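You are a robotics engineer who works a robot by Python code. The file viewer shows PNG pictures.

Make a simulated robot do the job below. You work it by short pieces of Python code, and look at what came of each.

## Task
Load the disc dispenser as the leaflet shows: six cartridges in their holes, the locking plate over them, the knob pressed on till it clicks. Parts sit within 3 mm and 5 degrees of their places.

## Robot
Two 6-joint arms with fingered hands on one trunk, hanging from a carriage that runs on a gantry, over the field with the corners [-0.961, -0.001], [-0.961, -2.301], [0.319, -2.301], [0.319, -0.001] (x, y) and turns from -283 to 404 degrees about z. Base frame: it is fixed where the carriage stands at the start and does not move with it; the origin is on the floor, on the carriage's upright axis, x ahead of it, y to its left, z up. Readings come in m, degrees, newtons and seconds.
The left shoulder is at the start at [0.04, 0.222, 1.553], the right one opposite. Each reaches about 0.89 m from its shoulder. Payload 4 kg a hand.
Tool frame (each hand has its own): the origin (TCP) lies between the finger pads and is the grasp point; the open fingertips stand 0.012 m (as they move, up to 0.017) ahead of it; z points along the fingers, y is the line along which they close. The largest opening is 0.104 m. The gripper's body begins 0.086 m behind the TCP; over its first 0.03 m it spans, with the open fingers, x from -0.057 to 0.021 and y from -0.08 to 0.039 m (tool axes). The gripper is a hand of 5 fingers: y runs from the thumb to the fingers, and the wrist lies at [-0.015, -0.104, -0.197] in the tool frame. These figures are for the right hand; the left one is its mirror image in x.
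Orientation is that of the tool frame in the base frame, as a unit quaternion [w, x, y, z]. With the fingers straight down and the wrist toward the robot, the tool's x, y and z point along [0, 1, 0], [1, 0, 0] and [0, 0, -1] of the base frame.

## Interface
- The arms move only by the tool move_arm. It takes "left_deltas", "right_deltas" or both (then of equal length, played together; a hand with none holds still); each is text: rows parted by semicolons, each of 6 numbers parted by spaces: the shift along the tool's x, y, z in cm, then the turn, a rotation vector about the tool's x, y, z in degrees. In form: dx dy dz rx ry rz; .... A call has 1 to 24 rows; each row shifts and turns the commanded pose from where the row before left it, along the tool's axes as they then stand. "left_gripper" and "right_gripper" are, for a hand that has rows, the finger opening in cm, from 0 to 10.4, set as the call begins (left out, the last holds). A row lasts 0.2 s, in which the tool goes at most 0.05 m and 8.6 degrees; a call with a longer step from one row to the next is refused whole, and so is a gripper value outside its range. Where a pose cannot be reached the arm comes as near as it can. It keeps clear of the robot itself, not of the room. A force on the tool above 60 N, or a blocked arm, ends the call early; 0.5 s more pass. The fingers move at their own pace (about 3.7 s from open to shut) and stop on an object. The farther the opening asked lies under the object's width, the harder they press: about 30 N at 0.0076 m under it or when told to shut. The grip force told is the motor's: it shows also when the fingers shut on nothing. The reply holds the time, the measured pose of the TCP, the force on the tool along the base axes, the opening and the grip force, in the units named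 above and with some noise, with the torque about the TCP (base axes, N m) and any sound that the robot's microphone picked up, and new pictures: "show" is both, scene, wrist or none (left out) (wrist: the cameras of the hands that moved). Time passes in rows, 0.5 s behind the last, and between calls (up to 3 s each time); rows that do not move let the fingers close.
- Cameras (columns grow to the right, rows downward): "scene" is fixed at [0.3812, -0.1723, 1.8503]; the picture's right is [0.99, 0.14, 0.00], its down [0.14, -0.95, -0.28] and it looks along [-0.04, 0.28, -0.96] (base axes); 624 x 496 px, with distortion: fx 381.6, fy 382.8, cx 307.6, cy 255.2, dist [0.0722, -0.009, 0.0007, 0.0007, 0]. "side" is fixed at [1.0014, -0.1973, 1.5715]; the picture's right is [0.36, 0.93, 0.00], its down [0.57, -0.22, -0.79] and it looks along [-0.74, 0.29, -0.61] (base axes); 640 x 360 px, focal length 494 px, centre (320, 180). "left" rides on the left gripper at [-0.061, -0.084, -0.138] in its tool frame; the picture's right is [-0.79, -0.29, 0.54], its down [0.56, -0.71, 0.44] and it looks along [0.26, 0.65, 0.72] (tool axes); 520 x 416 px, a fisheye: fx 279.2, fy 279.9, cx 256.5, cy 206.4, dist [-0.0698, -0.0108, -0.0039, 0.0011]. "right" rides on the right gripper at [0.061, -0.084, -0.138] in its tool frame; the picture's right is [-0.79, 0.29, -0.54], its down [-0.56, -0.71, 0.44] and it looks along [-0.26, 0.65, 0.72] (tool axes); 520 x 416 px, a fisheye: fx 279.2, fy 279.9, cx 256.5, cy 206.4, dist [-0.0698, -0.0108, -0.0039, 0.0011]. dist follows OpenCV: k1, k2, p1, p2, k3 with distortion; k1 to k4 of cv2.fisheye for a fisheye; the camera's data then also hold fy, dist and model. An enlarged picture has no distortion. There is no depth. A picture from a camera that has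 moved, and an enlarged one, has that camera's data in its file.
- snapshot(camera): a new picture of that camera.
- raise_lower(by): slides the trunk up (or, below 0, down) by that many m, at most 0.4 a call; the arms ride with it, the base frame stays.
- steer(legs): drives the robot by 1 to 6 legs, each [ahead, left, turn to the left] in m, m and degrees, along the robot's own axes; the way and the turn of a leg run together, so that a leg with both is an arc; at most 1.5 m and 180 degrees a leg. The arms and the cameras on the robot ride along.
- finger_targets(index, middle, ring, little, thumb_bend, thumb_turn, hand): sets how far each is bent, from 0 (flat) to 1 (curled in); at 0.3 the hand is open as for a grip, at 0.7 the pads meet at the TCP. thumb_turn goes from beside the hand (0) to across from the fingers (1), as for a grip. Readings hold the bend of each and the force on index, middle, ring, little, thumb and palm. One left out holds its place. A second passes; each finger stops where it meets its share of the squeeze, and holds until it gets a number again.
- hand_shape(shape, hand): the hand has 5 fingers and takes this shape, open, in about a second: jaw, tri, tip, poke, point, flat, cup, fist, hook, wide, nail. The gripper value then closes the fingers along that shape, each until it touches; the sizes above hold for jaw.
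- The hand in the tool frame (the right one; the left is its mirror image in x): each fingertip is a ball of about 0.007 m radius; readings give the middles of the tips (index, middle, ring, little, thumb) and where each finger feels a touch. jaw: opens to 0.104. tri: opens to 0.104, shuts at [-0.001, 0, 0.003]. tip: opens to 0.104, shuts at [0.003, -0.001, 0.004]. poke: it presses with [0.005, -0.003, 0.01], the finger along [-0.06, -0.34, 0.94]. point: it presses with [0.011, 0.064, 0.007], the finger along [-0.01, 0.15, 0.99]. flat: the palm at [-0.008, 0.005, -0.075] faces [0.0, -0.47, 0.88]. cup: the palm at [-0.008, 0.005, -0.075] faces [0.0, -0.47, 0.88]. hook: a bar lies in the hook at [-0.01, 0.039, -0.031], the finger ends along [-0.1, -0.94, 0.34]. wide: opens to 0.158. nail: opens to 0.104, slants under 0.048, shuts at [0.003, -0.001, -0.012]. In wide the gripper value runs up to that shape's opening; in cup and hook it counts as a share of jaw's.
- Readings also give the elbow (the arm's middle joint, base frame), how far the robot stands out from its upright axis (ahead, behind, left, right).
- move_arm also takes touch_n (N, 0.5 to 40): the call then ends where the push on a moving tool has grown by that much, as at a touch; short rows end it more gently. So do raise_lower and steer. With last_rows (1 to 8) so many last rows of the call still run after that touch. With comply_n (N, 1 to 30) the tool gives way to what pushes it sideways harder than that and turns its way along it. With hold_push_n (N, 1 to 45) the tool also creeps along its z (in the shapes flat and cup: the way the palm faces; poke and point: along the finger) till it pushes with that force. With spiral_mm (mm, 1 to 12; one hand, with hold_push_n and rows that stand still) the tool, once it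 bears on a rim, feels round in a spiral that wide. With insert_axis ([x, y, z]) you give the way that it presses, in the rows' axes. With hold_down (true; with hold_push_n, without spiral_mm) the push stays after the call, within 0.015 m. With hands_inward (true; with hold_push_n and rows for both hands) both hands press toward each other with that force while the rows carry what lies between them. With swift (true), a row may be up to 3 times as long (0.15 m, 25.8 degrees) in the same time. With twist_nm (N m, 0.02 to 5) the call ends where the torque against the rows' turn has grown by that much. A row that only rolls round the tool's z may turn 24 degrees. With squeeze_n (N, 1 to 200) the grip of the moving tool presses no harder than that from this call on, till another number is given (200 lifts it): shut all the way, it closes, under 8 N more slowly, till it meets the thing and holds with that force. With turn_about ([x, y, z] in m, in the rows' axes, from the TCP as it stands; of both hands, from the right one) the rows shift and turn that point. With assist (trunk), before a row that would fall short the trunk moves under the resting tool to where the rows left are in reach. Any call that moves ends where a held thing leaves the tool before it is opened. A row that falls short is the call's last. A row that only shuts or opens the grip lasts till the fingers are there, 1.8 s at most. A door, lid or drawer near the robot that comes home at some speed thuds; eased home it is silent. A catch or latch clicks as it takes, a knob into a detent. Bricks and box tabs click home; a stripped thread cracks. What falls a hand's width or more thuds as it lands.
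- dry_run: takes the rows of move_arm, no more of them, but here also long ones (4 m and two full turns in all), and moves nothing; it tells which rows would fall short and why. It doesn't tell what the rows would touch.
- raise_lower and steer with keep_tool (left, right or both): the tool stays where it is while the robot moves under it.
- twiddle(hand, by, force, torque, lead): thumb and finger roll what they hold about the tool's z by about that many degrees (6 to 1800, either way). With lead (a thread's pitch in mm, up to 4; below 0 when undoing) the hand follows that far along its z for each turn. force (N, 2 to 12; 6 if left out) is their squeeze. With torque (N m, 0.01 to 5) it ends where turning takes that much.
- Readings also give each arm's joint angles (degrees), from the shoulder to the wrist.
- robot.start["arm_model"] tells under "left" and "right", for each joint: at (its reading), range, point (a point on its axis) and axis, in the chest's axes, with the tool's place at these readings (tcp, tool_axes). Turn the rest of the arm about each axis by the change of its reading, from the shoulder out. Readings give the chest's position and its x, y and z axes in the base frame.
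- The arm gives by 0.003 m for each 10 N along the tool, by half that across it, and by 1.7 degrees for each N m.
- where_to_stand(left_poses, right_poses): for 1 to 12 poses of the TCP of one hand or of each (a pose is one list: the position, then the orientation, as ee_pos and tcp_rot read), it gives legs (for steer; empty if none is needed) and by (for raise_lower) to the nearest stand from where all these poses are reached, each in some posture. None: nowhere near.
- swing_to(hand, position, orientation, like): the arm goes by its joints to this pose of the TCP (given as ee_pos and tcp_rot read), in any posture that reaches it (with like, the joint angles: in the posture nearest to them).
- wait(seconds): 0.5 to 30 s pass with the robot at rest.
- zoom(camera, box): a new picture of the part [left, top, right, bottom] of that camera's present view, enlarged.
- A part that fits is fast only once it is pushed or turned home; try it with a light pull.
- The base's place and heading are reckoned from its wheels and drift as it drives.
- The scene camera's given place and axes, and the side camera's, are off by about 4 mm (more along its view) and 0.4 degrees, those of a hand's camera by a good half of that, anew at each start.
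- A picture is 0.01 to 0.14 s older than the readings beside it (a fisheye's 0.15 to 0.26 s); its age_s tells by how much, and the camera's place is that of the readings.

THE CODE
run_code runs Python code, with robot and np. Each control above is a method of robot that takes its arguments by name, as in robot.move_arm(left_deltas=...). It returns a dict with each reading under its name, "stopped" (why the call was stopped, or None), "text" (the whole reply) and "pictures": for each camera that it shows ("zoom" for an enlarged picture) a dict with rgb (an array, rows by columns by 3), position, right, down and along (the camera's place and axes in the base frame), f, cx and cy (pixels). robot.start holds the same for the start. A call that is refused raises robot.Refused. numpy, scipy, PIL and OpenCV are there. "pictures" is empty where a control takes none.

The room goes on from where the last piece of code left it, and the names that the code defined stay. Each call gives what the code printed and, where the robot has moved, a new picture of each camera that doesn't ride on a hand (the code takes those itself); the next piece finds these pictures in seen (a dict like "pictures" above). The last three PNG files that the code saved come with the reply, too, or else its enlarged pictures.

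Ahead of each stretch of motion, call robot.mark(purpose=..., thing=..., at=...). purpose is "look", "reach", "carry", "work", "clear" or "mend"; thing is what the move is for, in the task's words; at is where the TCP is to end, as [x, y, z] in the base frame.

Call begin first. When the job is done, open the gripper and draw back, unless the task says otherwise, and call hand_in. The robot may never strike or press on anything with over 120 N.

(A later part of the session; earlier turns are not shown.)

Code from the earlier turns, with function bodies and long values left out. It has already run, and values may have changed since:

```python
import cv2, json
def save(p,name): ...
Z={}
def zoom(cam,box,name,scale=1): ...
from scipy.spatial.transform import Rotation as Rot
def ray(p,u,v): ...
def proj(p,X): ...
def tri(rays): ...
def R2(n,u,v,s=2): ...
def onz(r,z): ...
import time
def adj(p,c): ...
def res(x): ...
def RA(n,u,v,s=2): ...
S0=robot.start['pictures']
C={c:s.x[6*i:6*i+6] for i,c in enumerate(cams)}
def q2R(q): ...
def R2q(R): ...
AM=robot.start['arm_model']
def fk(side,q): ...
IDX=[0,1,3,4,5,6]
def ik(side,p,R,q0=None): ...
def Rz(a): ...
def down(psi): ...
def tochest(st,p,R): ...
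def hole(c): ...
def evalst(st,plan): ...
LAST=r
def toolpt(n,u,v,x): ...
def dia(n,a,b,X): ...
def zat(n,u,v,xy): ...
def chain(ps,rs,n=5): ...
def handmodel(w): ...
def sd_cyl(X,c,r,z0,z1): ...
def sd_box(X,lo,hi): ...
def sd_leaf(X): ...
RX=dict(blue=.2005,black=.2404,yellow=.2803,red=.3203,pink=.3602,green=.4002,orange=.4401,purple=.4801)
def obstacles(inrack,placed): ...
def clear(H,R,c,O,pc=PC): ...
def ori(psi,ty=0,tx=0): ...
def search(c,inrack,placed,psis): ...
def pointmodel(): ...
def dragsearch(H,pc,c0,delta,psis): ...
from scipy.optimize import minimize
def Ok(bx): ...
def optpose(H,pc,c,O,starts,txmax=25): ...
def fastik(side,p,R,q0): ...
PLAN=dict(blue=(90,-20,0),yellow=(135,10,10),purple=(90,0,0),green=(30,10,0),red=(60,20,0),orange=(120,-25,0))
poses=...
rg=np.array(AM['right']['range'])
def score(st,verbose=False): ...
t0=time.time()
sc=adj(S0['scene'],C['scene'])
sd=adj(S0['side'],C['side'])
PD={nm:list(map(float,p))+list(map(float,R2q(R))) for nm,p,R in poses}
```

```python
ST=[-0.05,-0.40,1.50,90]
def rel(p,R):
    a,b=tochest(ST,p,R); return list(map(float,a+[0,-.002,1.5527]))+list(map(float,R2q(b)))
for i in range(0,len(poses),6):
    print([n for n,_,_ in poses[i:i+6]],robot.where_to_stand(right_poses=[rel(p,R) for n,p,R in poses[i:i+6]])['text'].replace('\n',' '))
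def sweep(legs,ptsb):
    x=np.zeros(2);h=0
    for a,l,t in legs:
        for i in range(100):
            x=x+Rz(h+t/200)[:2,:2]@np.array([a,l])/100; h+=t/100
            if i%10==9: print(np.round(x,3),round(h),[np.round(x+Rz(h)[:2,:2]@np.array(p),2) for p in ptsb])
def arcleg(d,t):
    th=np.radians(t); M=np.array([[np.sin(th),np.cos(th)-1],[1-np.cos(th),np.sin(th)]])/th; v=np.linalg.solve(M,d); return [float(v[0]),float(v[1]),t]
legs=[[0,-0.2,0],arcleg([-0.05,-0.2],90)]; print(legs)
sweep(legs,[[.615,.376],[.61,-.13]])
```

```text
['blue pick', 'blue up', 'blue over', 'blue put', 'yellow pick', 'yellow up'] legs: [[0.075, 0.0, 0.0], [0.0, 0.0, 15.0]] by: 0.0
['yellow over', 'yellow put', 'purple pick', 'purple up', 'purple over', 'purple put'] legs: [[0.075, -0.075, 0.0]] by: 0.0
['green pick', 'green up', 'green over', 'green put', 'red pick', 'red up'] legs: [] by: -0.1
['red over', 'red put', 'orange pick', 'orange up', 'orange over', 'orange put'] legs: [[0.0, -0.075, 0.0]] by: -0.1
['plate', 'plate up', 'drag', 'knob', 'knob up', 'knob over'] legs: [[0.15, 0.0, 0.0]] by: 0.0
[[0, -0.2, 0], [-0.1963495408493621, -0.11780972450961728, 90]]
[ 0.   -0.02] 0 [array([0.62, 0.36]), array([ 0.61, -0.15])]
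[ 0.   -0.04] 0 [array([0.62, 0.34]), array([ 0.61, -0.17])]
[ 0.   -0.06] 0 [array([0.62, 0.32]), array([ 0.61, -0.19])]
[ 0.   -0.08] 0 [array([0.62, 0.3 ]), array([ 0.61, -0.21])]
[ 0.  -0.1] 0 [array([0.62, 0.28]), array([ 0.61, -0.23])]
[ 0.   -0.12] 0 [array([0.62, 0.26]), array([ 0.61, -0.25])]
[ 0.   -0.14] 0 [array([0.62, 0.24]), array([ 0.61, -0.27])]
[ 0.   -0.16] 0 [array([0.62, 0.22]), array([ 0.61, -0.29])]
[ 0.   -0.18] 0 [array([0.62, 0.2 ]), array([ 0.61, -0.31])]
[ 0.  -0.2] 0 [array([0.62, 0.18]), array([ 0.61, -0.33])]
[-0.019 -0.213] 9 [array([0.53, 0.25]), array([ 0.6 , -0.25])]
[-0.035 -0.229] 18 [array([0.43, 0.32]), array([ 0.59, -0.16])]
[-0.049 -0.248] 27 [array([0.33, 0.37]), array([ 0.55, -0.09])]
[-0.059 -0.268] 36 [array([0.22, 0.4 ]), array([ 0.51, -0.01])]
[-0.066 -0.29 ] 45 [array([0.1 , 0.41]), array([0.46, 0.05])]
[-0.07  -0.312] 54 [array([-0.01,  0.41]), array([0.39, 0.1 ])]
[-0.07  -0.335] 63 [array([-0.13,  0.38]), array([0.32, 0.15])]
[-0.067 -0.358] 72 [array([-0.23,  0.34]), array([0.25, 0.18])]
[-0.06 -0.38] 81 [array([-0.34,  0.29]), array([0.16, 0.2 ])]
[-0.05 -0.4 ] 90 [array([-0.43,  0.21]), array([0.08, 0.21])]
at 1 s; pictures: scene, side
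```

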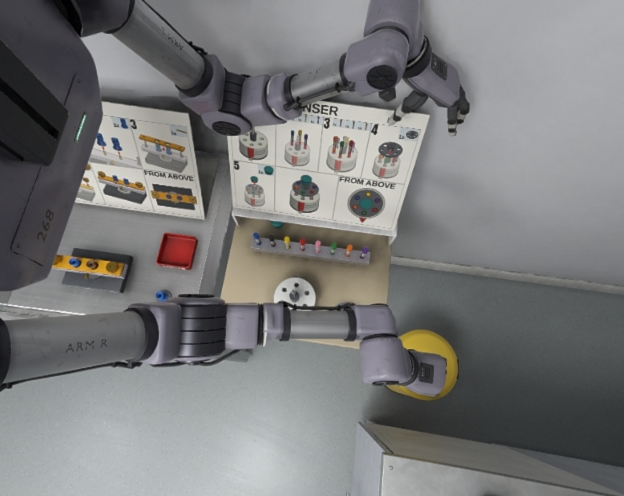

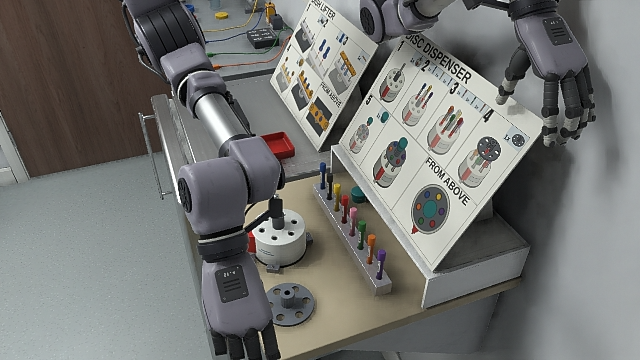

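```python
def cur(side='right',r=None):
    r=r or LAST; return np.array(r[side+'_ee_pos']),q2R(r[side+'_tcp_rot'])
def rowtxt(p0,R0,seq):
    rows=[]
    for p,R in seq:
        d=R0.T@(p-p0)*100; w=np.degrees(Rot.from_matrix(R0.T@R).as_rotvec()); rows.append(' '.join('%.4f'%v for v in np.r_[d,w])); p0,R0=p,R
    return '; '.join(rows)
def relp(p,R,st):
    a,b=tochest(st,p,R); return a+[0,-.002,1.5527],b
p0,R0=cur()
for nm,p,R in poses:
    r=robot.dry_run(right_deltas=rowtxt(p0,R0,[relp(p,R,ST)])); w=robot.where_to_stand(right_poses=[rel(p,R)])
    print(nm,'|',r['text'].replace('\n',' ')[:300],'|',w['legs'],w['by'])
```

```text
, as now bent (base frame):  | [] 0.0
blue up | right hand would fall short: row 1 (row 1: the arm would meet the robot's body; short by 0.163 m and 20.0 degrees; another posture of the arm reaches the last pose; with assist the robot looks for a place from which the rows are in reach) right fingertips at the last pose, as now bent (base frame):  | [] 0.0
blue over | right hand would fall short: row 1 (row 1: the arm would meet the robot's body; short by 0.323 m and 20.0 degrees; another posture of the arm reaches the last pose; with assist the robot looks for a place from which the rows are in reach) right fingertips at the last pose, as now bent (base frame):  | [] 0.0
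blue put | right hand would fall short: row 1 (row 1: the arm would meet the robot's body; short by 0.296 m and 20.0 degrees; another posture of the arm reaches the last pose; with assist the robot looks for a place from which the rows are in reach) right fingertips at the last pose, as now bent (base frame):  | [] 0.0
yellow pick | every row is in reach right fingertips at the last pose, as now bent (base frame): [[0.56, -0.284, 0.981], [0.543, -0.342, 1.033], [0.553, -0.356, 1.041], [0.563, -0.369, 1.041], [0.487, -0.373, 1.001]] | [] -0.2
yellow up | every row is in reach right fingertips at the last pose, as now bent (base frame): [[0.56, -0.284, 1.041], [0.543, -0.342, 1.093], [0.553, -0.356, 1.101], [0.564, -0.369, 1.101], [0.487, -0.373, 1.061]] | [[0.075, 0.0, 0.0]] 0.0
yellow over | every row is in reach right fingertips at the last pose, as now bent (base frame): [[0.453, -0.325, 1.101], [0.437, -0.382, 1.153], [0.447, -0.397, 1.161], [0.457, -0.409, 1.161], [0.381, -0.413, 1.121]] | [] 0.0
yellow put | every row is in reach right fingertips at the last pose, as now bent (base frame): [[0.453, -0.324, 0.991], [0.436, -0.382, 1.043], [0.447, -0.396, 1.051], [0.457, -0.409, 1.051], [0.38, -0.413, 1.011]] | [] -0.1
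purple pick | every row is in reach right fingertips at the last pose, as now bent (base frame): [[0.586, -0.52, 0.989], [0.525, -0.542, 1.035], [0.521, -0.558, 1.045], [0.519, -0.574, 1.048], [0.47, -0.532, 0.99]] | [] -0.2
purple up | every row is in reach right fingertips at the last pose, as now bent (base frame): [[0.586, -0.521, 1.049], [0.525, -0.542, 1.095], [0.521, -0.558, 1.105], [0.519, -0.574, 1.108], [0.47, -0.532, 1.05]] | [] -0.2
purple over | right hand would fall short: row 1 (row 1: the arm would meet the robot's body; short by 0.363 m and 0.0 degrees; another posture of the arm reaches the last pose; with assist the robot looks for a place from which the rows are in reach) right fingertips at the last pose, as now bent (base frame): [ | [] 0.0
purple put | right hand would fall short: row 1 (row 1: the arm would meet the robot's body; short by 0.338 m and 0.0 degrees; another posture of the arm reaches the last pose; with assist the robot looks for a place from which the rows are in reach) right fingertips at the last pose, as now bent (base frame): [ | [] 0.0
green pick | every row is in reach right fingertips at the last pose, as now bent (base frame): [[0.567, -0.495, 0.991], [0.512, -0.457, 1.033], [0.495, -0.462, 1.04], [0.479, -0.469, 1.04], [0.499, -0.401, 0.99]] | [] -0.1
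green up | every row is in reach right fingertips at the last pose, as now bent (base frame): [[0.567, -0.495, 1.051], [0.512, -0.457, 1.093], [0.495, -0.462, 1.1], [0.48, -0.469, 1.1], [0.499, -0.401, 1.05]] | [] 0.0
green over | right hand would fall short: row 1 (row 1: the arm would meet the robot's body; short by 0.374 m and 61.0 degrees; another posture of the arm reaches the last pose; with assist the robot looks for a place from which the rows are in reach) right fingertips at the last pose, as now bent (base frame):  | [] 0.0
green put | right hand would fall short: row 1 (row 1: the arm would meet the robot's body; short by 0.351 m and 61.0 degrees; another posture of the arm reaches the last pose; with assist the robot looks for a place from which the rows are in reach) right fingertips at the last pose, as now bent (base frame):  | [] 0.0
red pick | every row is in reach right fingertips at the last pose, as now bent (base frame): [[0.583, -0.39, 0.993], [0.513, -0.391, 1.029], [0.5, -0.405, 1.033], [0.491, -0.418, 1.03], [0.478, -0.342, 0.99]] | [] -0.1
red up | every row is in reach right fingertips at the last pose, as now bent (base frame): [[0.584, -0.39, 1.053], [0.513, -0.391, 1.089], [0.5, -0.405, 1.093], [0.491, -0.418, 1.09], [0.478, -0.342, 1.05]] | [] 0.0
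red over | right hand would fall short: row 1 (row 1: the arm would meet the robot's body; short by 0.383 m and 35.0 degrees; another posture of the arm reaches the last pose; with assist the robot looks for a place from which the rows are in reach) right fingertips at the last pose, as now bent (base frame):  | [] 0.0
red put | right hand would fall short: row 1 (row 1: the arm would meet the robot's body; short by 0.36 m and 35.0 degrees; another posture of the arm reaches the last pose; with assist the robot looks for a place from which the rows are in reach) right fingertips at the last pose, as now bent (base frame): [ | [] 0.0
orange pick | every row is in reach right fingertips at the last pose, as now bent (base frame): [[0.574, -0.455, 0.985], [0.521, -0.486, 1.035], [0.522, -0.497, 1.051], [0.527, -0.509, 1.061], [0.478, -0.522, 0.99]] | [] -0.1
orange up | every row is in reach right fingertips at the last pose, as now bent (base frame): [[0.574, -0.456, 1.045], [0.521, -0.486, 1.095], [0.523, -0.497, 1.111], [0.527, -0.509, 1.121], [0.478, -0.522, 1.05]] | [] -0.1
orange over | right hand would fall short: row 1 (row 1: the arm would meet the robot's body; short by 0.345 m and 39.0 degrees; another posture of the arm reaches the last pose; with assist the robot looks for a place from which the rows are in reach) right fingertips at the last pose, as now bent (base frame):  | [] 0.0
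orange put | right hand would fall short: row 1 (row 1: the arm would meet the robot's body; short by 0.32 m and 39.0 degrees; another posture of the arm reaches the last pose; with assist the robot looks for a place from which the rows are in reach) right fingertips at the last pose, as now bent (base frame): [ | [] 0.0
plate | right hand would fall short: row 1 (row 1: the arm would meet the robot's body; short by 0.451 m and 20.0 degrees; another posture of the arm reaches the last pose; with assist the robot looks for a place from which the rows are in reach) right fingertips at the last pose, as now bent (base frame):  | [] -0.1
plate up | right hand would fall short: row 1 (row 1: the arm would meet the robot's body; short by 0.346 m and 8.0 degrees; another posture of the arm reaches the last pose; with assist the robot looks for a place from which the rows are in reach) right fingertips at the last pose, as now bent (base frame): [ | [] 0.0
drag | every row is in reach right fingertips at the last pose, as now bent (base frame): [[0.55, -0.312, 0.919], [0.5, -0.352, 0.965], [0.502, -0.369, 0.975], [0.506, -0.384, 0.978], [0.445, -0.362, 0.92]] | [] -0.1
knob | every row is in reach right fingertips at the last pose, as now bent (base frame): [[0.58, -0.393, 0.927], [0.545, -0.334, 0.966], [0.526, -0.331, 0.972], [0.51, -0.329, 0.971], [0.563, -0.277, 0.925]] | [] -0.2
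knob up | right hand would fall short: row 1 (row 1: the arm would meet the robot's body; short by 0.247 m and 88.0 degrees; another posture of the arm reaches the last pose; with assist the robot looks for a place from which the rows are in reach) right fingertips at the last pose, as now bent (base frame):  | [] 0.0
knob over | right hand would fall short: row 1 (row 1: the arm would meet the robot's body; short by 0.343 m and 42.0 degrees; another posture of the arm reaches the last pose; with assist the robot looks for a place from which the rows are in reach) right fingertips at the last pose, as now bent (base frame):  | [] 0.0
at 1 s; pictures: scene, side
```

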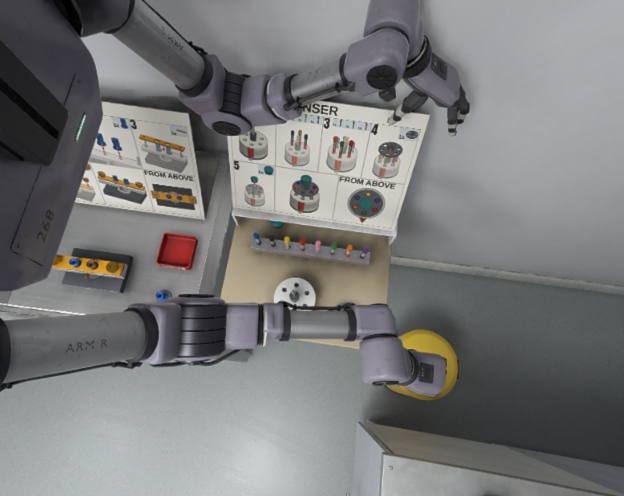

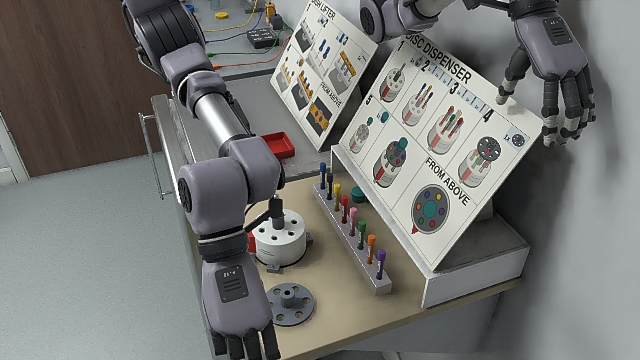

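```python
CH=np.array([0,-.002,1.5527])
def jp(q): p,R,_=fk('right',q); return p+CH,R
for j1 in (-20,-10,0,10,20,30,40):
    seq=[jp([25,15,0,70,0,-45,0])]+[jp([j1,j2,0,90-j1,0,-40,0]) for j2 in range(14,-23,-2)]
    r=robot.dry_run(right_deltas=rowtxt(p0,R0,seq)); t=r['text']
    import re
    m=re.search(r'rows? (\d+)',t)
    print(j1, 14-2*(int(m.group(1))-2) if m else None, t[:140].replace('\n',' '))
```

```text
-20 -14 right hand would fall short: row 16, 17, 18, 19, 20 (row 16: the arm would meet the robot's body; short by 0.009 m and 1.0 degrees; another 
-10 -14 right hand would fall short: row 16, 17, 18, 19, 20 (row 16: the arm would meet the robot's body; short by 0.009 m and 1.0 degrees; the last
0 -14 right hand would fall short: row 16, 17, 18, 19, 20 (row 16: the arm would meet the robot's body; short by 0.011 m and 1.0 degrees; the last
10 -14 right hand would fall short: row 16, 17, 18, 19, 20 (row 16: the arm would meet the robot's body; short by 0.014 m and 1.0 degrees; another 
20 -14 right hand would fall short: row 16, 17, 18, 19, 20 (row 16: the arm would meet the robot's body; short by 0.009 m and 1.0 degrees; another 
30 -18 right hand would fall short: row 18, 19, 20 (row 18: the arm would meet the robot's body; short by 0.006 m and 0.0 degrees; another posture 
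40 -22 right hand would fall short: row 20 (row 20: the arm would meet the robot's body; short by 0.013 m and 1.0 degrees; another posture of the a
at 1 s; pictures: scene, side
```

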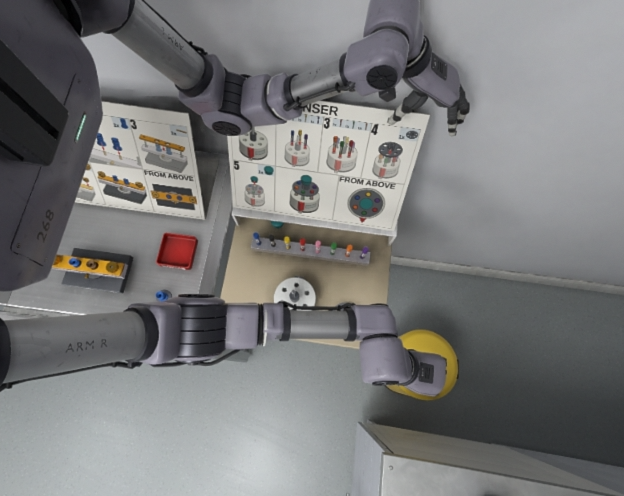

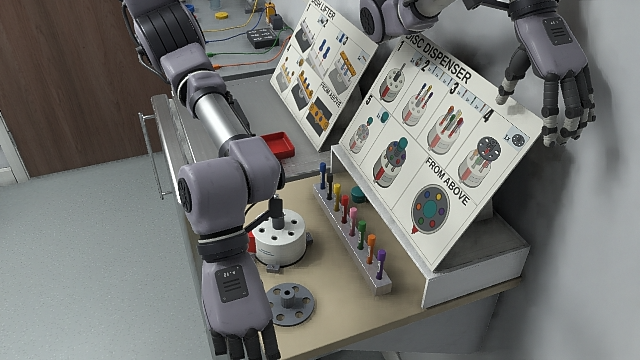

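```python
rg[1,0]=-13
for h in (80,90):
    for z in (1.48,1.52,1.553):
        x0=np.array([-.1,-.36])
        s=minimize(lambda x:-score([x[0],x[1],z,h]),x0,method='Nelder-Mead',options=dict(initial_simplex=x0+np.r_[np.zeros((1,2)),np.eye(2)*.04],maxfev=45))
        print(h,z,s.x,-s.fun)
for ST in ([-0.09,-0.35,1.553,90],[-0.09,-0.39,1.49,90]):
    print(ST,score(ST,True))
    for seq in (poses[:16],poses[16:]):
        r=robot.dry_run(right_deltas=rowtxt(p0,R0,[jp([25,5,0,70,0,-45,0])]+[relp(p,R,ST) for n,p,R in seq])); print(r['text'][:400])
```

```text
80 1.48 [-0.1689 -0.3412] 6.8765922193853415
80 1.52 [-0.1636 -0.3076] 7.01526982357357
80 1.553 [-0.1533 -0.2795] 6.309007934251849
90 1.48 [-0.1158 -0.4204] 10.07569979244722
90 1.52 [-0.1112 -0.3834] 9.3700164192717
90 1.553 [-0.0816 -0.3569] 4.933185805345229
blue pick [  1.  -5.  75. -32. -40.  10.] 7.7
blue up [ -1.  -7.  89. -27. -51.   1.] 6.3
blue over [-23.  12. 118. -11. -59.   4.] 25.2
blue put [-20.   8.  95. -18. -39.   9.] 21.2
yellow pick [ 22.  19.  56.  47. -72. -59.] 32.2
yellow up [ 17.  22.  73.  48. -81. -49.] 34.2
yellow over [ -7.  44. 102.  67. -75. -35.] 40.1
yellow put [ -1.  31.  81.  59. -71. -52.] 43.5
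purple pick [ 15.  33.  49.  55. -38. -35.] 23.1
purple up [  7.  38.  68.  51. -44. -20.] 29.1
purple over [-32.  46. 115.  23. -42.  27.] 27.3
purple put [-21.  29.  95.  26. -36.   4.] 21.0
green pick [  5.  17.  64. -16. -45.  75.] 29.6
green up [  2.  20.  79. -10. -56.  71.] 33.0
green over [-31.  19. 120. -18. -68.  80.] 23.7
green put [-27.  12.  97. -26. -49.  85.] 25.3
red pick [ -1.  19.  76.  18. -34.  33.] 18.7
red up [ -5.  22.  89.  17. -43.  39.] 28.2
red over [-45.  50. 113.   1. -28.  84.] 13.2
red put [-30.  30.  94.  15. -23.  49.] 8.1
orange pick [  4.  29.  67.  47. -32. -61.] 16.5
orange up [ -2.  34.  81.  41. -37. -47.] 22.3
orange over [-37.  28. 123.   7. -42. -16.] 20.6
orange put [-29.  17. 102.  11. -29. -32.] 14.1
plate [-17.  31.  69.  22. -19.  19.] 4.0
plate up [-31.  33. 116.  11. -48.  30.] 28.2
drag [  5.  17.  63.  45. -39. -45.] 24.1
knob [ 22.   1.  28. -52. -46. 128.] 8.3
knob up [  3.   0.  86. -37. -76.  97.] 13.2
knob over [-32.  27. 112.  -4. -47.  68.] 31.6
[-0.09, -0.35, 1.553, 90] 4.045636656731112
every row is in reach
right fingertips at the last pose, as now bent (base frame): [[0.344, -0.456, 0.948], [0.289, -0.418, 0.99], [0.272, -0.423, 0.997], [0.257, -0.429, 0.997], [0.277, -0.361, 0.948]]
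every row is in reach
right fingertips at the last pose, as now bent (base frame): [[0.39, -0.44, 1.029], [0.322, -0.425, 1.068], [0.308, -0.437, 1.074], [0.296, -0.448, 1.073], [0.294, -0.374, 1.027]]
blue pick [  6.  -6.  81. -27. -51.   2.] 7.0
blue up [  6.  -7.  93. -25. -61.  -4.] 5.8
blue over [-14.  14. 123.  -8. -73.   1.] 20.6
blue put [-15.   9. 104. -13. -53.   3.] 22.1
yellow pick [ 26.  20.  60.  45. -80. -53.] 32.7
yellow up [ 24.  22.  74.  47. -88. -45.] 26.9
yellow over [  1.  46. 104.  69. -83. -30.] 32.0
yellow put [  4.  33.  87.  59. -79. -45.] 36.3
purple pick [ 18.  35.  57.  49. -46. -25.] 30.8
purple up [ 13.  40.  71.  48. -52. -15.] 37.4
purple over [-27.  55. 120.  28. -49.  32.] 24.3
purple put [-18.  33. 102.  26. -46.  10.] 30.7
green pick [ 10.  18.  71. -12. -55.  69.] 31.1
green up [  8.  21.  84.  -8. -66.  67.] 34.0
green over [-23.  22. 127. -12. -82.  76.] 17.0
green put [-23.  14. 107. -20. -62.  78.] 27.1
red pick [  2.  20.  83.  17. -44.  36.] 29.4
red up [  1.  24.  94.  18. -54.  40.] 37.1
red over [-51.  72. 117.  -5. -30. 112.] -5.9
red put [-29.  36. 104.  15. -33.  56.] 17.9
orange pick [  7.  31.  73.  41. -40. -52.] 24.8
orange up [  4.  36.  85.  40. -46. -43.] 31.2
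orange over [-30.  34. 130.  12. -54. -12.] 13.7
orange put [-26.  20. 112.  11. -41. -28.] 26.1
plate [-19.  36.  81.  20. -29.  27.] 14.3
plate up [-25.  40. 122.  16. -59.  33.] 21.9
drag [  7.  19.  72.  39. -48. -35.] 31.6
knob [ 23.   1.  41. -44. -56. 115.] 13.6
knob up [ 11.   0.  89. -36. -84.  91.] 13.1
knob over [-26.  33. 120.   3. -59.  68.] 23.9
[-0.09, -0.39, 1.49, 90] -5.87397173867965
every row is in reach
right fingertips at the last pose, as now bent (base frame): [[0.384, -0.456, 1.011], [0.329, -0.418, 1.053], [0.312, -0.423, 1.06], [0.297, -0.429, 1.06], [0.317, -0.361, 1.01]]
right hand would fall short: row 4 (row 4: the arm can't take that pose from this posture; short by 0.004 m and 0.0 degrees; another posture of the arm reaches the last pose; with assist the robot looks for a place from which the rows are in reach)
right fingertips at the last pose, as now bent (base frame): [[0.43, -0.44, 1.092], [0.362, -0.425, 1.131], [0.348, -0.437, 1.137], [0.336, -0.448, 1.1
at 1 s; pictures: scene, side
```

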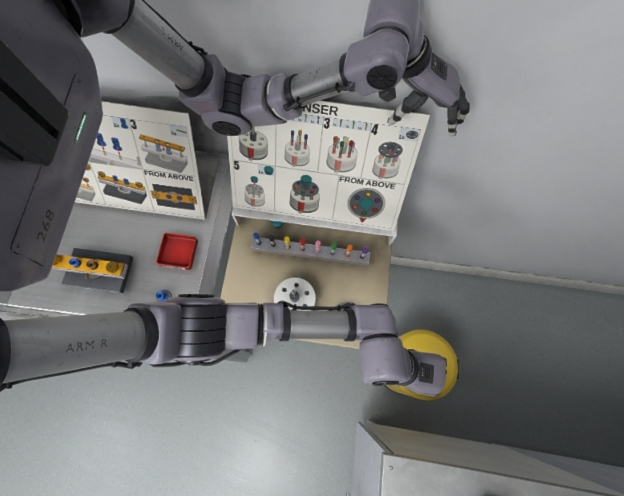

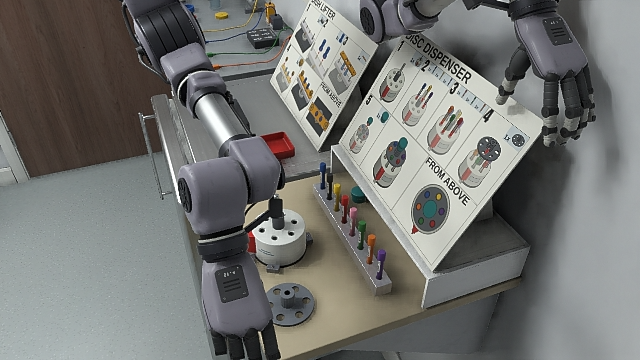

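```python
from scipy.spatial.transform import Slerp
rr=adj(S0['right'],C['right'])
print('hood corner',onz(ray(rr,402,152),0.83),onz(ray(rr,350,52),0.83))
def line(p0,R0,p1,R1,n=None,ds=.03,da=6,ease=True):
    a=np.degrees(Rot.from_matrix(R0.T@R1).magnitude())
    if n is None: n=max(1,int(np.ceil(max(np.linalg.norm(p1-p0)/ds,a/da))))
    t=np.arange(1,n+1)/n
    if ease and n>2: t=0.5*t+0.5*(3*t**2-2*t**3)
    sl=Slerp([0,1],Rot.from_matrix([R0,R1]))
    return [(p0+(p1-p0)*u,sl(min(u,1)).as_matrix()) for u in t]
def show(r):
    global LAST; LAST=r
    print({k:r[k] for k in r if k in('stopped','time_s','right_ee_pos','right_tcp_rot','right_force','right_torque','right_width','right_grip_force','right_finger forces','right_joint angles','chest position') or k not in robot.start})
pl,Rl=cur('left'); pr,Rr=cur('right')
sl=line(pl,Rl,np.array([.42,.225,1.205]),Rl,n=9)
mid=np.array([.57,-.21,1.02])
sr=[]
for t,(pp,Rq) in zip(np.arange(1,10)/9,line(pr,Rr,np.array([.46,-.295,1.07]),Rz(-90)@ori(90,-20,0),n=9)):
    sr.append(((1-t)**2*pr+2*t*(1-t)*mid+t*t*np.array([.46,-.295,1.07]),Rq))
d=robot.dry_run(left_deltas=rowtxt(pl,Rl,sl),right_deltas=rowtxt(pr,Rr,sr)); print(d['text'])
for pp,Rq in sl[::2]:
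    q,e=fastik('left',pp-CH,Rq,AM['left']['at']); print(np.round(q),fk('left',q)[2][3]+CH)
```

```text
hood corner [ 1.4816 -0.6629  0.83  ] [ 2.298  -0.3607  0.83  ]
left hand would fall short: row 8, 9 (row 8: the arm would meet the robot's body; short by 0.008 m and 0.0 degrees; another posture of the arm reaches the last pose; with assist the robot looks for a place from which the rows are in reach)
right hand would fall short: row 1, 2, 3, 4, 5, 6, 7, 8, 9 (row 1: the arm would meet the robot's body; short by 0.022 m and 1.0 degrees; another posture of the arm reaches the last pose; with assist the robot looks for a place from which the rows are in reach)
left fingertips at the last pose, as now bent (base frame): [[0.478, 0.214, 1.203], [0.479, 0.235, 1.202], [0.479, 0.256, 1.206], [0.475, 0.28, 1.224], [0.361, 0.225, 1.204]]
right fingertips at the last pose, as now bent (base frame): [[0.518, -0.285, 1.063], [0.457, -0.29, 1.114], [0.453, -0.301, 1.128], [0.451, -0.315, 1.137], [0.402, -0.296, 1.068]]
[ 16.   9.   0. 112.   8. -91.   3.] [0.1602 0.2722 1.2329]
[ 12.   5.   0. 118.   4. -93.   2.] [0.1414 0.2487 1.2236]
[  8.  -2.   0. 124.  -1. -95.  -1.] [0.1186 0.2109 1.2165]
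[  5.  -9.   0. 129.  -8. -96.  -6.] [0.0969 0.1653 1.2166]
[  2. -15.   0. 132. -13. -96. -10.] [0.0816 0.1291 1.2223]
at 1 s; pictures: scene, side
```

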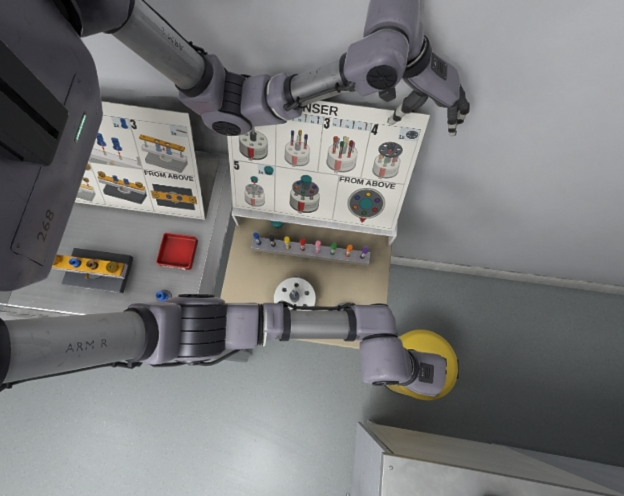

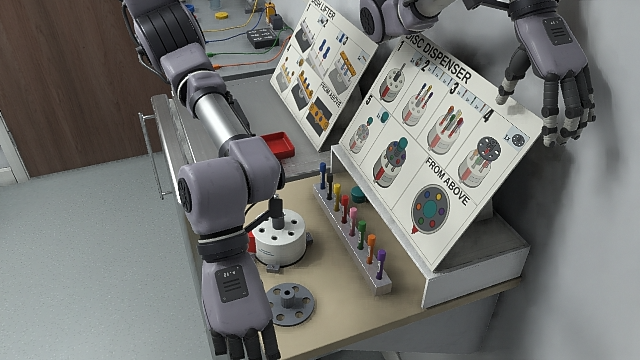

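```python
sl=line(pl,Rl,np.array([.44,.26,1.205]),Rl,n=9)
mid=np.array([.60,-.27,1.02]); end=np.array([.44,-.31,1.07])
ts=np.arange(1,10)/9; ts=0.5*ts+0.5*(3*ts**2-2*ts**3)
sr=[((1-t)**2*pr+2*t*(1-t)*mid+t*t*end,Rq) for t,(pp,Rq) in zip(ts,line(pr,Rr,end,Rz(-90)@ori(100,-10,0),n=9))]
d=robot.dry_run(left_deltas=rowtxt(pl,Rl,sl),right_deltas=rowtxt(pr,Rr,sr)); print(d['text'][:300])
if 'short' not in d['text']:
    robot.mark(purpose='reach',thing='blue cartridge',at=[0.23,0.07,1.07])
    r=robot.move_arm(left_deltas=rowtxt(pl,Rl,sl),right_deltas=rowtxt(pr,Rr,sr),right_gripper=3.0,show='wrist'); show(r)
    save(r['pictures']['right'],'t1.png'); save(r['pictures']['left'],'t2.png'); W1=r['pictures']
```

```text
every row is in reach
left fingertips at the last pose, as now bent (base frame): [[0.497, 0.249, 1.203], [0.498, 0.27, 1.202], [0.499, 0.291, 1.206], [0.495, 0.315, 1.224], [0.38, 0.26, 1.204]]
right fingertips at the last pose, as now bent (base frame): [[0.495, -0.29, 1.065], [0.437, -0.313, 1.11
{'stopped': None, 'time_s': 3.2, 'right_ee_pos': [0.4409, -0.3089, 1.0706], 'right_tcp_rot': [0.067, 0.639, 0.764, -0.055], 'right_force': [0.7, -0.7, 0.5], 'right_torque': [0.04, 0.01, 0.0], 'right_width': 0.0313, 'right_grip_force': 0.1, 'right_finger forces': [0.0, 0.1, 0.0, 0.0, 0.0, 0.0], 'right_joint angles': [-7.1, 4.9, 0.0, 112.9, 1.8, -67.9, -11.2], "left joints allow a turn about the tool's z of": [90.0, -10.0], "right joints allow a turn about the tool's z of": [70.0, -90.0], 'chest position': [0.0001, -0.0019, 1.5527]}
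at 3 s; pictures: scene, side, t1.png, t2.png
```

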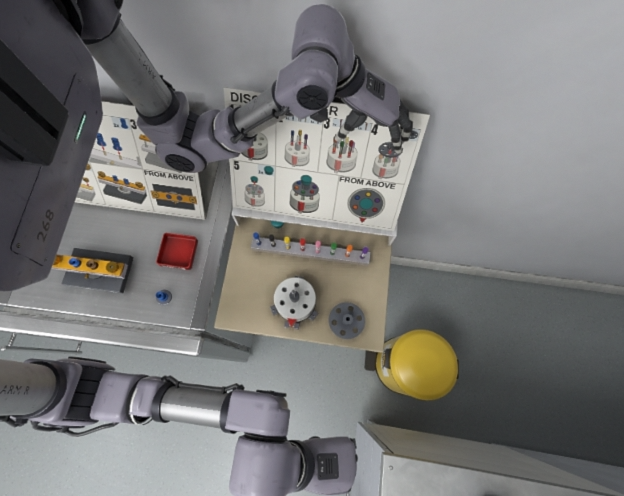

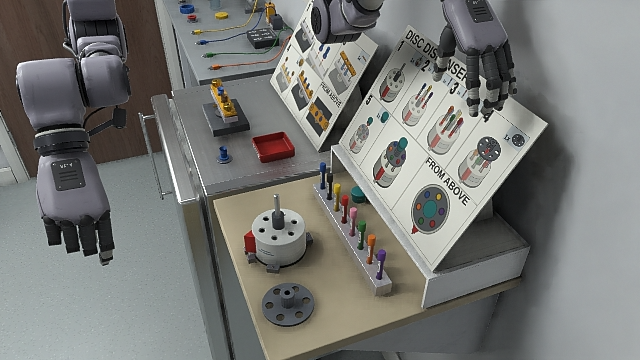

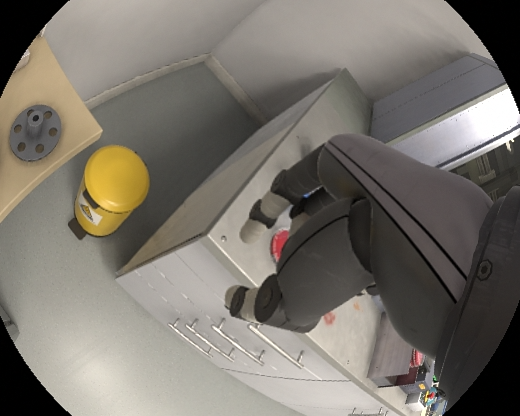

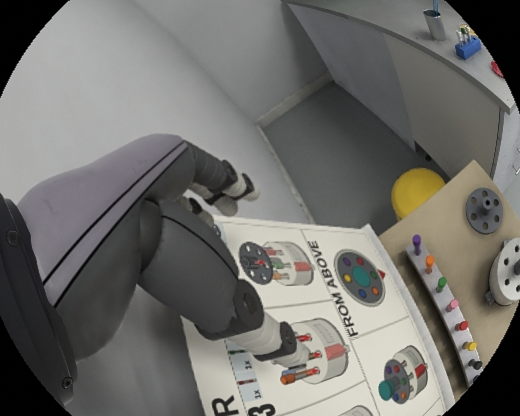

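```python
print(LAST['right_fingertips'],LAST['right_bend'])
zoom('scene',[266,263,370,345],'ce',2)
zoom('side',[225,190,345,280],'sf',2)
zoom('right',[190,150,330,340],'rc',2)
```

```text
[[0.0059, 0.0209, 0.0039], [-0.0101, -0.0034, -0.0472], [-0.0249, -0.007, -0.0547], [-0.0424, -0.0102, -0.0613], [0.0003, -0.023, 0.0029]] [0.59, 0.93, 0.95, 0.96, 0.58, 1.0]
at 3 s; pictures: ce.png, sf.png, rc.png
```

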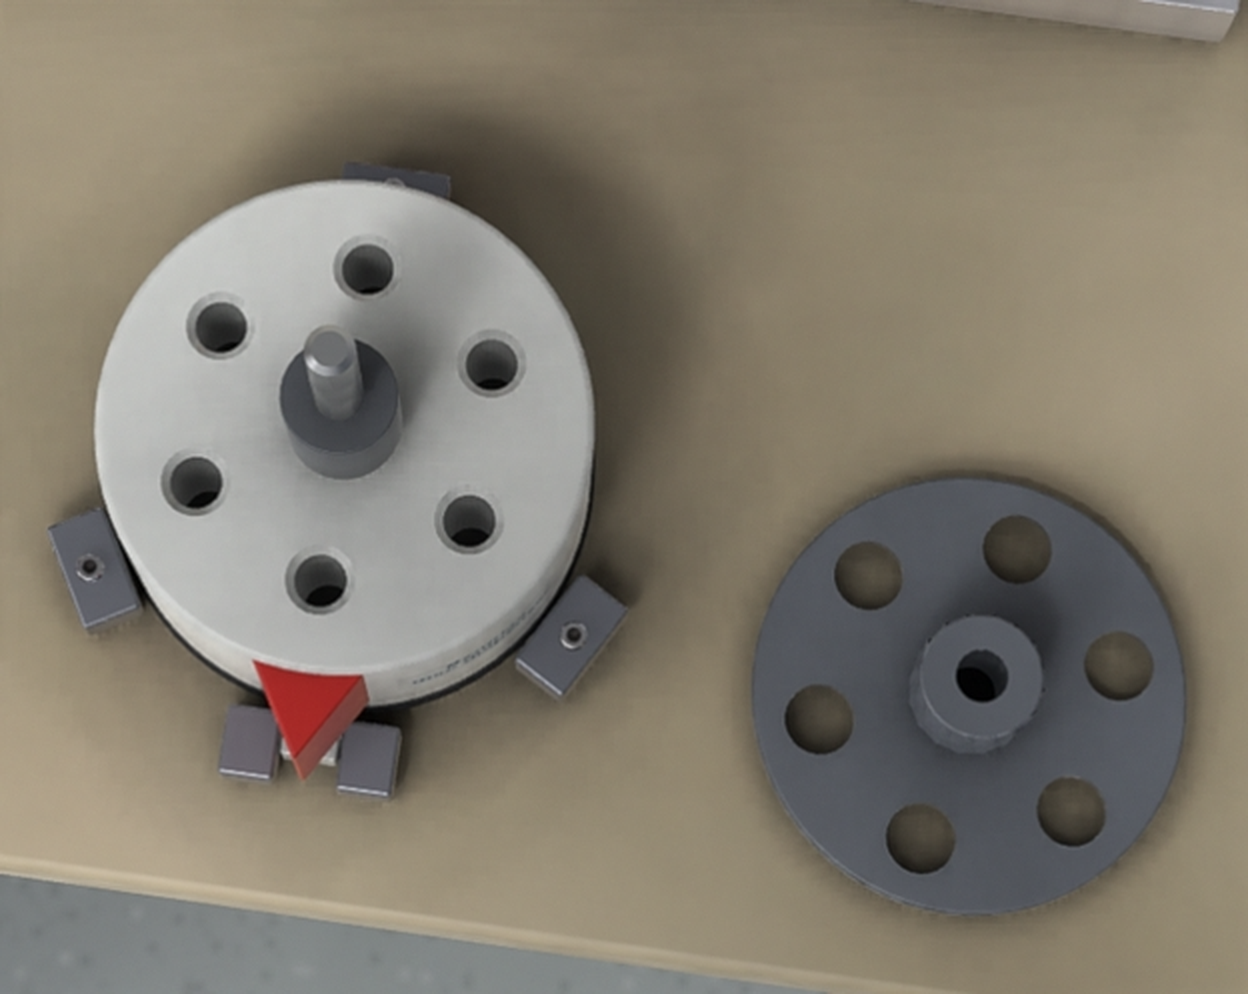

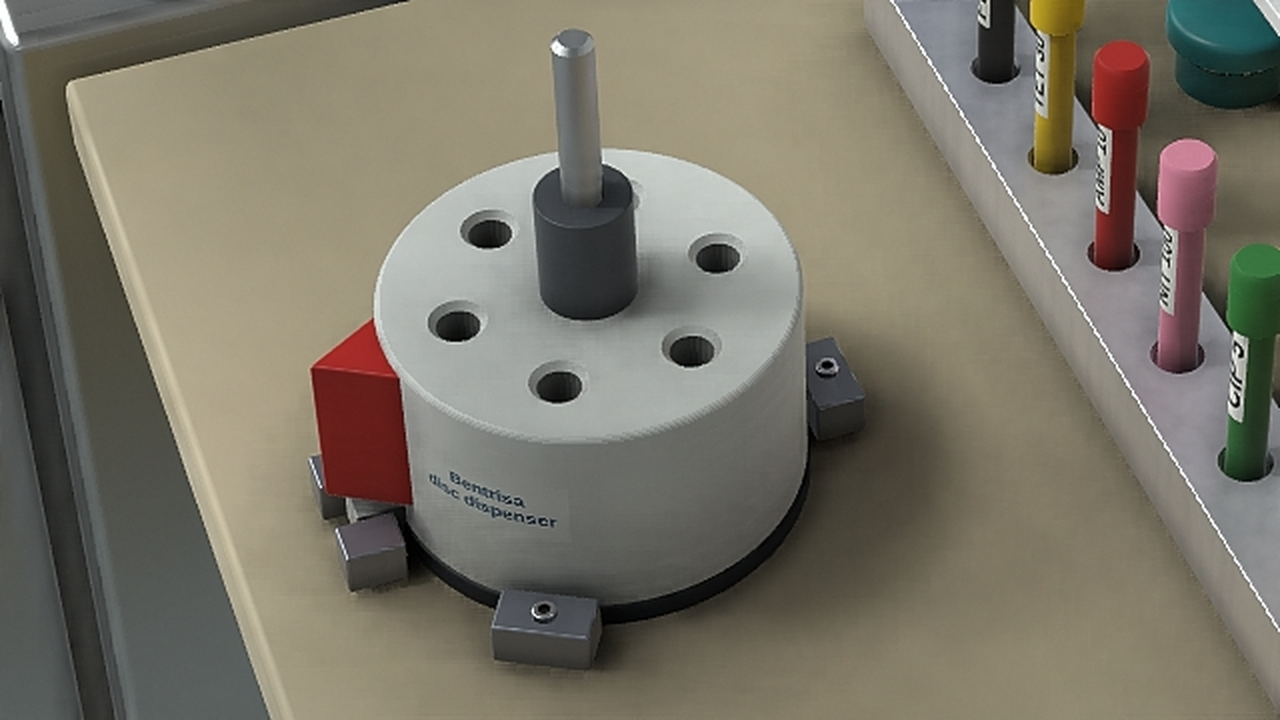

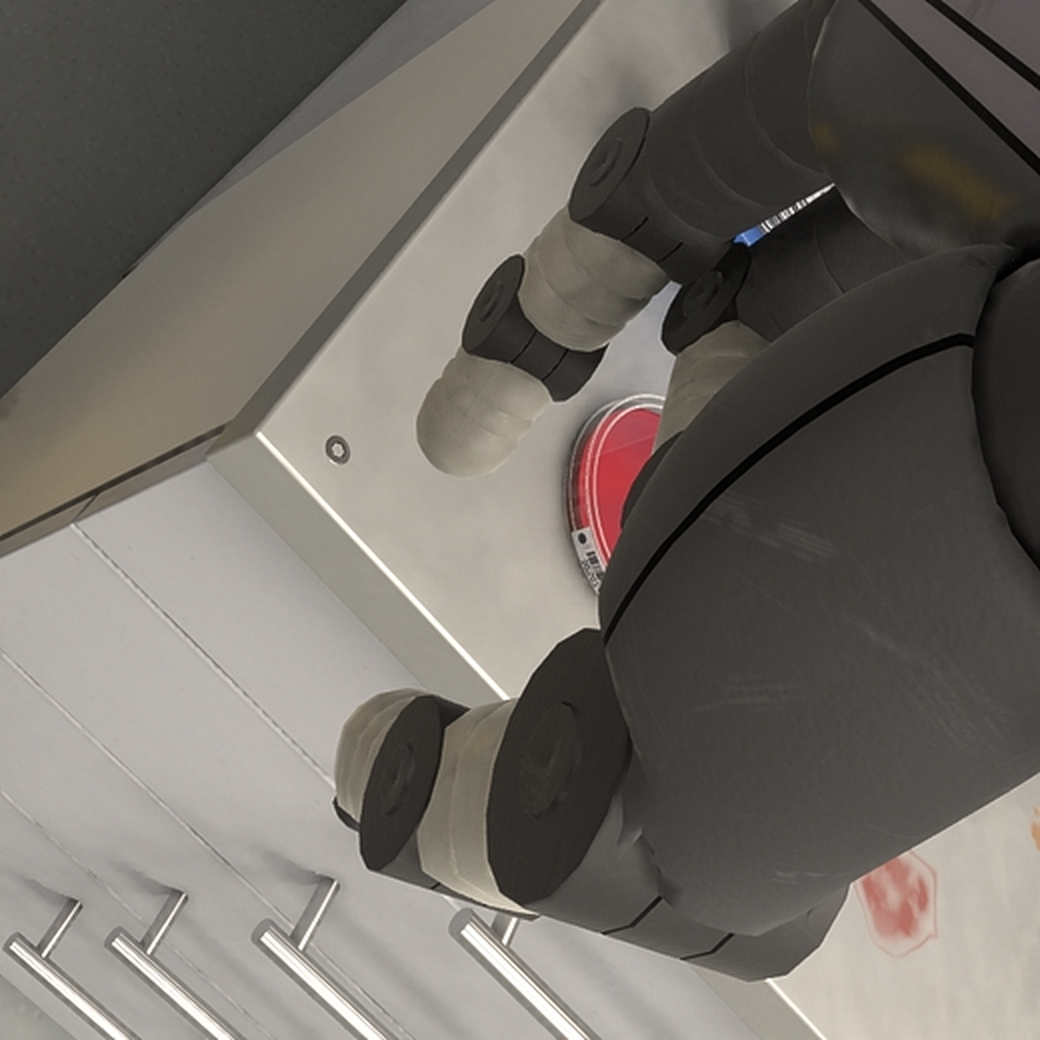

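```python
pR_,RR_=cur()
for nm,u,v,x in [('i_pip',606,163,.0165),('i_dip',491,301,.0145),('t_mcp',550,760,.0145),('t_ip',398,775,.010),('m_pip',703,297,-.001)]:
    print(nm,toolpt('rc',u,v,x))
Hs=dict(yellow=(367,268),purple=(492,363),red=(468,521),green=(319,580),orange=(194,482),blue=(220,325))
HH={k:onz(RA('ce',*v),.9135) for k,v in Hs.items()}; c=np.mean(list(HH.values()),0); print(c)
for k,v in HH.items(): print(k,v,np.linalg.norm(v-c),np.degrees(np.arctan2(*(v-c)[1::-1])))
PH=[onz(RA('ce',*v),.8582) for v in [(1017,549),(1119,666),(1071,811),(920,838),(819,719),(868,575)]]; c=np.mean(PH,0); print(c)
for v in PH: print(v,np.linalg.norm(v-c),np.degrees(np.arctan2(*(v-c)[1::-1]))%60)
r=robot.steer(legs=[[-0.08,-0.37,0],[0,0,90]]); show(r); print(r['robot x, y, heading'],r['chest axes'])
r=robot.snapshot(camera='right'); save(r['pictures']['right'],'t1.png'); W2=r['pictures']['right']
```

```text
i_pip [ 0.0165  0.0366 -0.0318]
i_dip [ 0.0145  0.0299 -0.0066]
t_mcp [ 0.0145 -0.0446 -0.0553]
t_ip [ 0.01   -0.0368 -0.0204]
m_pip [-0.001   0.0272 -0.0323]
[ 0.3202 -0.0119  0.9135]
yellow [0.3203 0.021  0.9135] 0.032944177063910916 89.9038001769712
purple [0.349  0.0047 0.9135] 0.03321985758845925 30.009163795342754
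red [ 0.3487 -0.0287  0.9135] 0.03302190192961719 -30.428156060133528
green [ 0.3201 -0.0449  0.9135] 0.03298894798082022 -90.15617325877034
orange [ 0.2915 -0.0285  0.9135] 0.03312599666023433 -150.002234447818
blue [0.2917 0.0048 0.9135] 0.033055288133698145 149.62181345552534
[ 0.4591 -0.0418  0.8582]
[ 0.466  -0.0096  0.8582] 0.03296003241037287 17.860722812086934
[ 0.4906 -0.0317  0.8582] 0.03303122165233077 17.79276032867651
[ 0.4835 -0.0639  0.8582] 0.03289812907984585 17.876690047942596
[ 0.4522 -0.074   0.8582] 0.03294527950158032 17.820015204276515
[ 0.4278 -0.0519  0.8582] 0.03293842994715917 17.963595153929163
[ 0.4346 -0.0197  0.8582] 0.03300206078474424 17.93272675094704
{'stopped': None, 'time_s': 9.2, 'right_ee_pos': [0.2386, 0.06, 1.069], 'right_tcp_rot': [0.087, -0.076, 0.993, 0.005], 'right_force': [0.5, 0.2, -0.3], 'right_torque': [-0.01, -0.02, -0.02], 'right_width': 0.0313, 'right_grip_force': 0.0, 'right_finger forces': [0.1, 0.1, 0.0, 0.1, 0.1, 0.2], 'right_joint angles': [-7.0, 4.8, 0.0, 112.8, 1.7, -67.9, -11.3], 'chest position': [-0.0803, -0.3724, 1.5533]}
[-0.0806, -0.3751, 88.6] [[0.0247, 0.9997, 0.0], [-0.9997, 0.0247, 0.0002], [0.0002, 0.0, 1.0]]
at 9 s; pictures: scene, side, t1.png
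```

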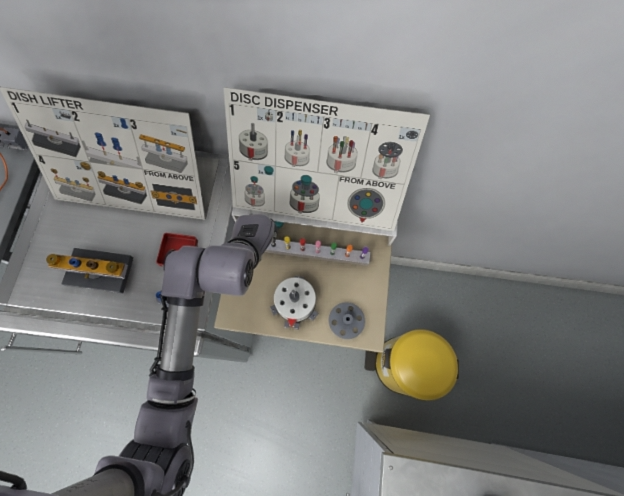

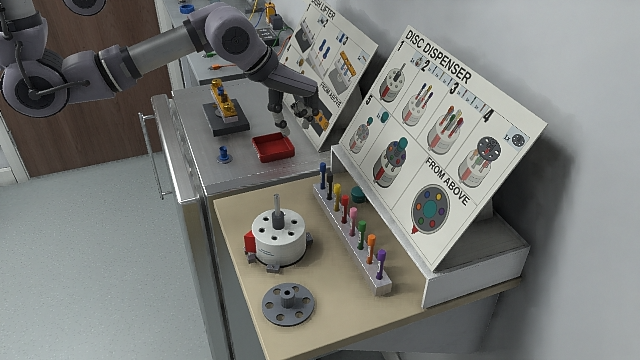

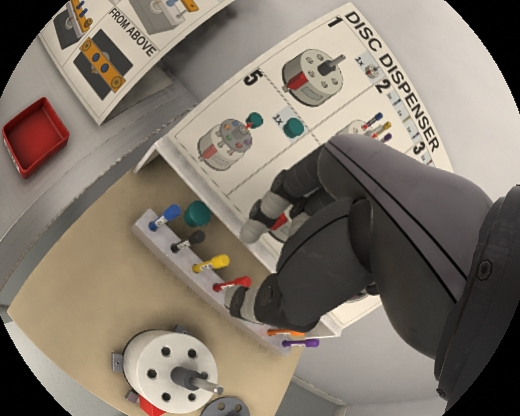

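```python
def vzoom(cam,X,rad,name,size=1000,up=(0,0,1),write=True):
    """enlarged view centred on world point X, re-projected on a virtual pinhole that looks straight at it"""
    s=robot.snapshot(camera=cam)['pictures'][cam]
    o=np.array(s['position']); a=np.array(X)-o; L=np.linalg.norm(a); a/=L
    rt=np.cross(a,up); rt/=np.linalg.norm(rt); dn=np.cross(a,rt)
    cs=proj(s,np.array([X+rad*(i*rt+j*dn) for i in(-1,0,1) for j in(-1,0,1) if abs(i)+abs(j)<2]+[X+rad*.75*(i*rt+j*dn) for i in(-1,1) for j in(-1,1)]))
    H,W=s['rgb'].shape[:2]
    box=[int(max(0,cs[:,0].min())),int(max(0,cs[:,1].min())),int(min(W,cs[:,0].max()+1)),int(min(H,cs[:,1].max()+1))]
    p=robot.zoom(camera=cam,box=box)['pictures']['zoom']
    f=size/2/(rad/L); v=dict(position=o,right=rt,down=dn,along=a,f=f,cx=size/2,cy=size/2)
    Rp=np.array([p['right'],p['down'],p['along']]); Rv=np.array([rt,dn,a])
    Kp=np.array([[p['f'],0,p['cx']-.5],[0,p['f'],p['cy']-.5],[0,0,1]]); Kv=np.array([[f,0,size/2-.5],[0,f,size/2-.5],[0,0,1]])
    Hm=Kp@Rp@Rv.T@np.linalg.inv(Kv)
    v['rgb']=cv2.warpPerspective(np.asarray(p['rgb']),Hm,(size,size),flags=cv2.INTER_CUBIC|cv2.WARP_INVERSE_MAP)
    v['Rcam']=Rp.T; v['cam']=cam; v['tcp']=cur()
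    Z[name]=v
    if write: save(v,name+'.png')
    return v
vzoom('right',np.array([.24,.135,.905]),.075,'v1')
vzoom('right',np.array([.32,-.012,.935]),.065,'v2')
vzoom('side',np.array([.235,.06,1.09]),.07,'v3')
print(LAST['right_fingertips'])
```

```text
[[0.0059, 0.0209, 0.0039], [-0.0101, -0.0034, -0.0472], [-0.0249, -0.007, -0.0547], [-0.0424, -0.0102, -0.0613], [0.0003, -0.023, 0.0029]]
at 9 s; pictures: v1.png, v2.png, v3.png
```

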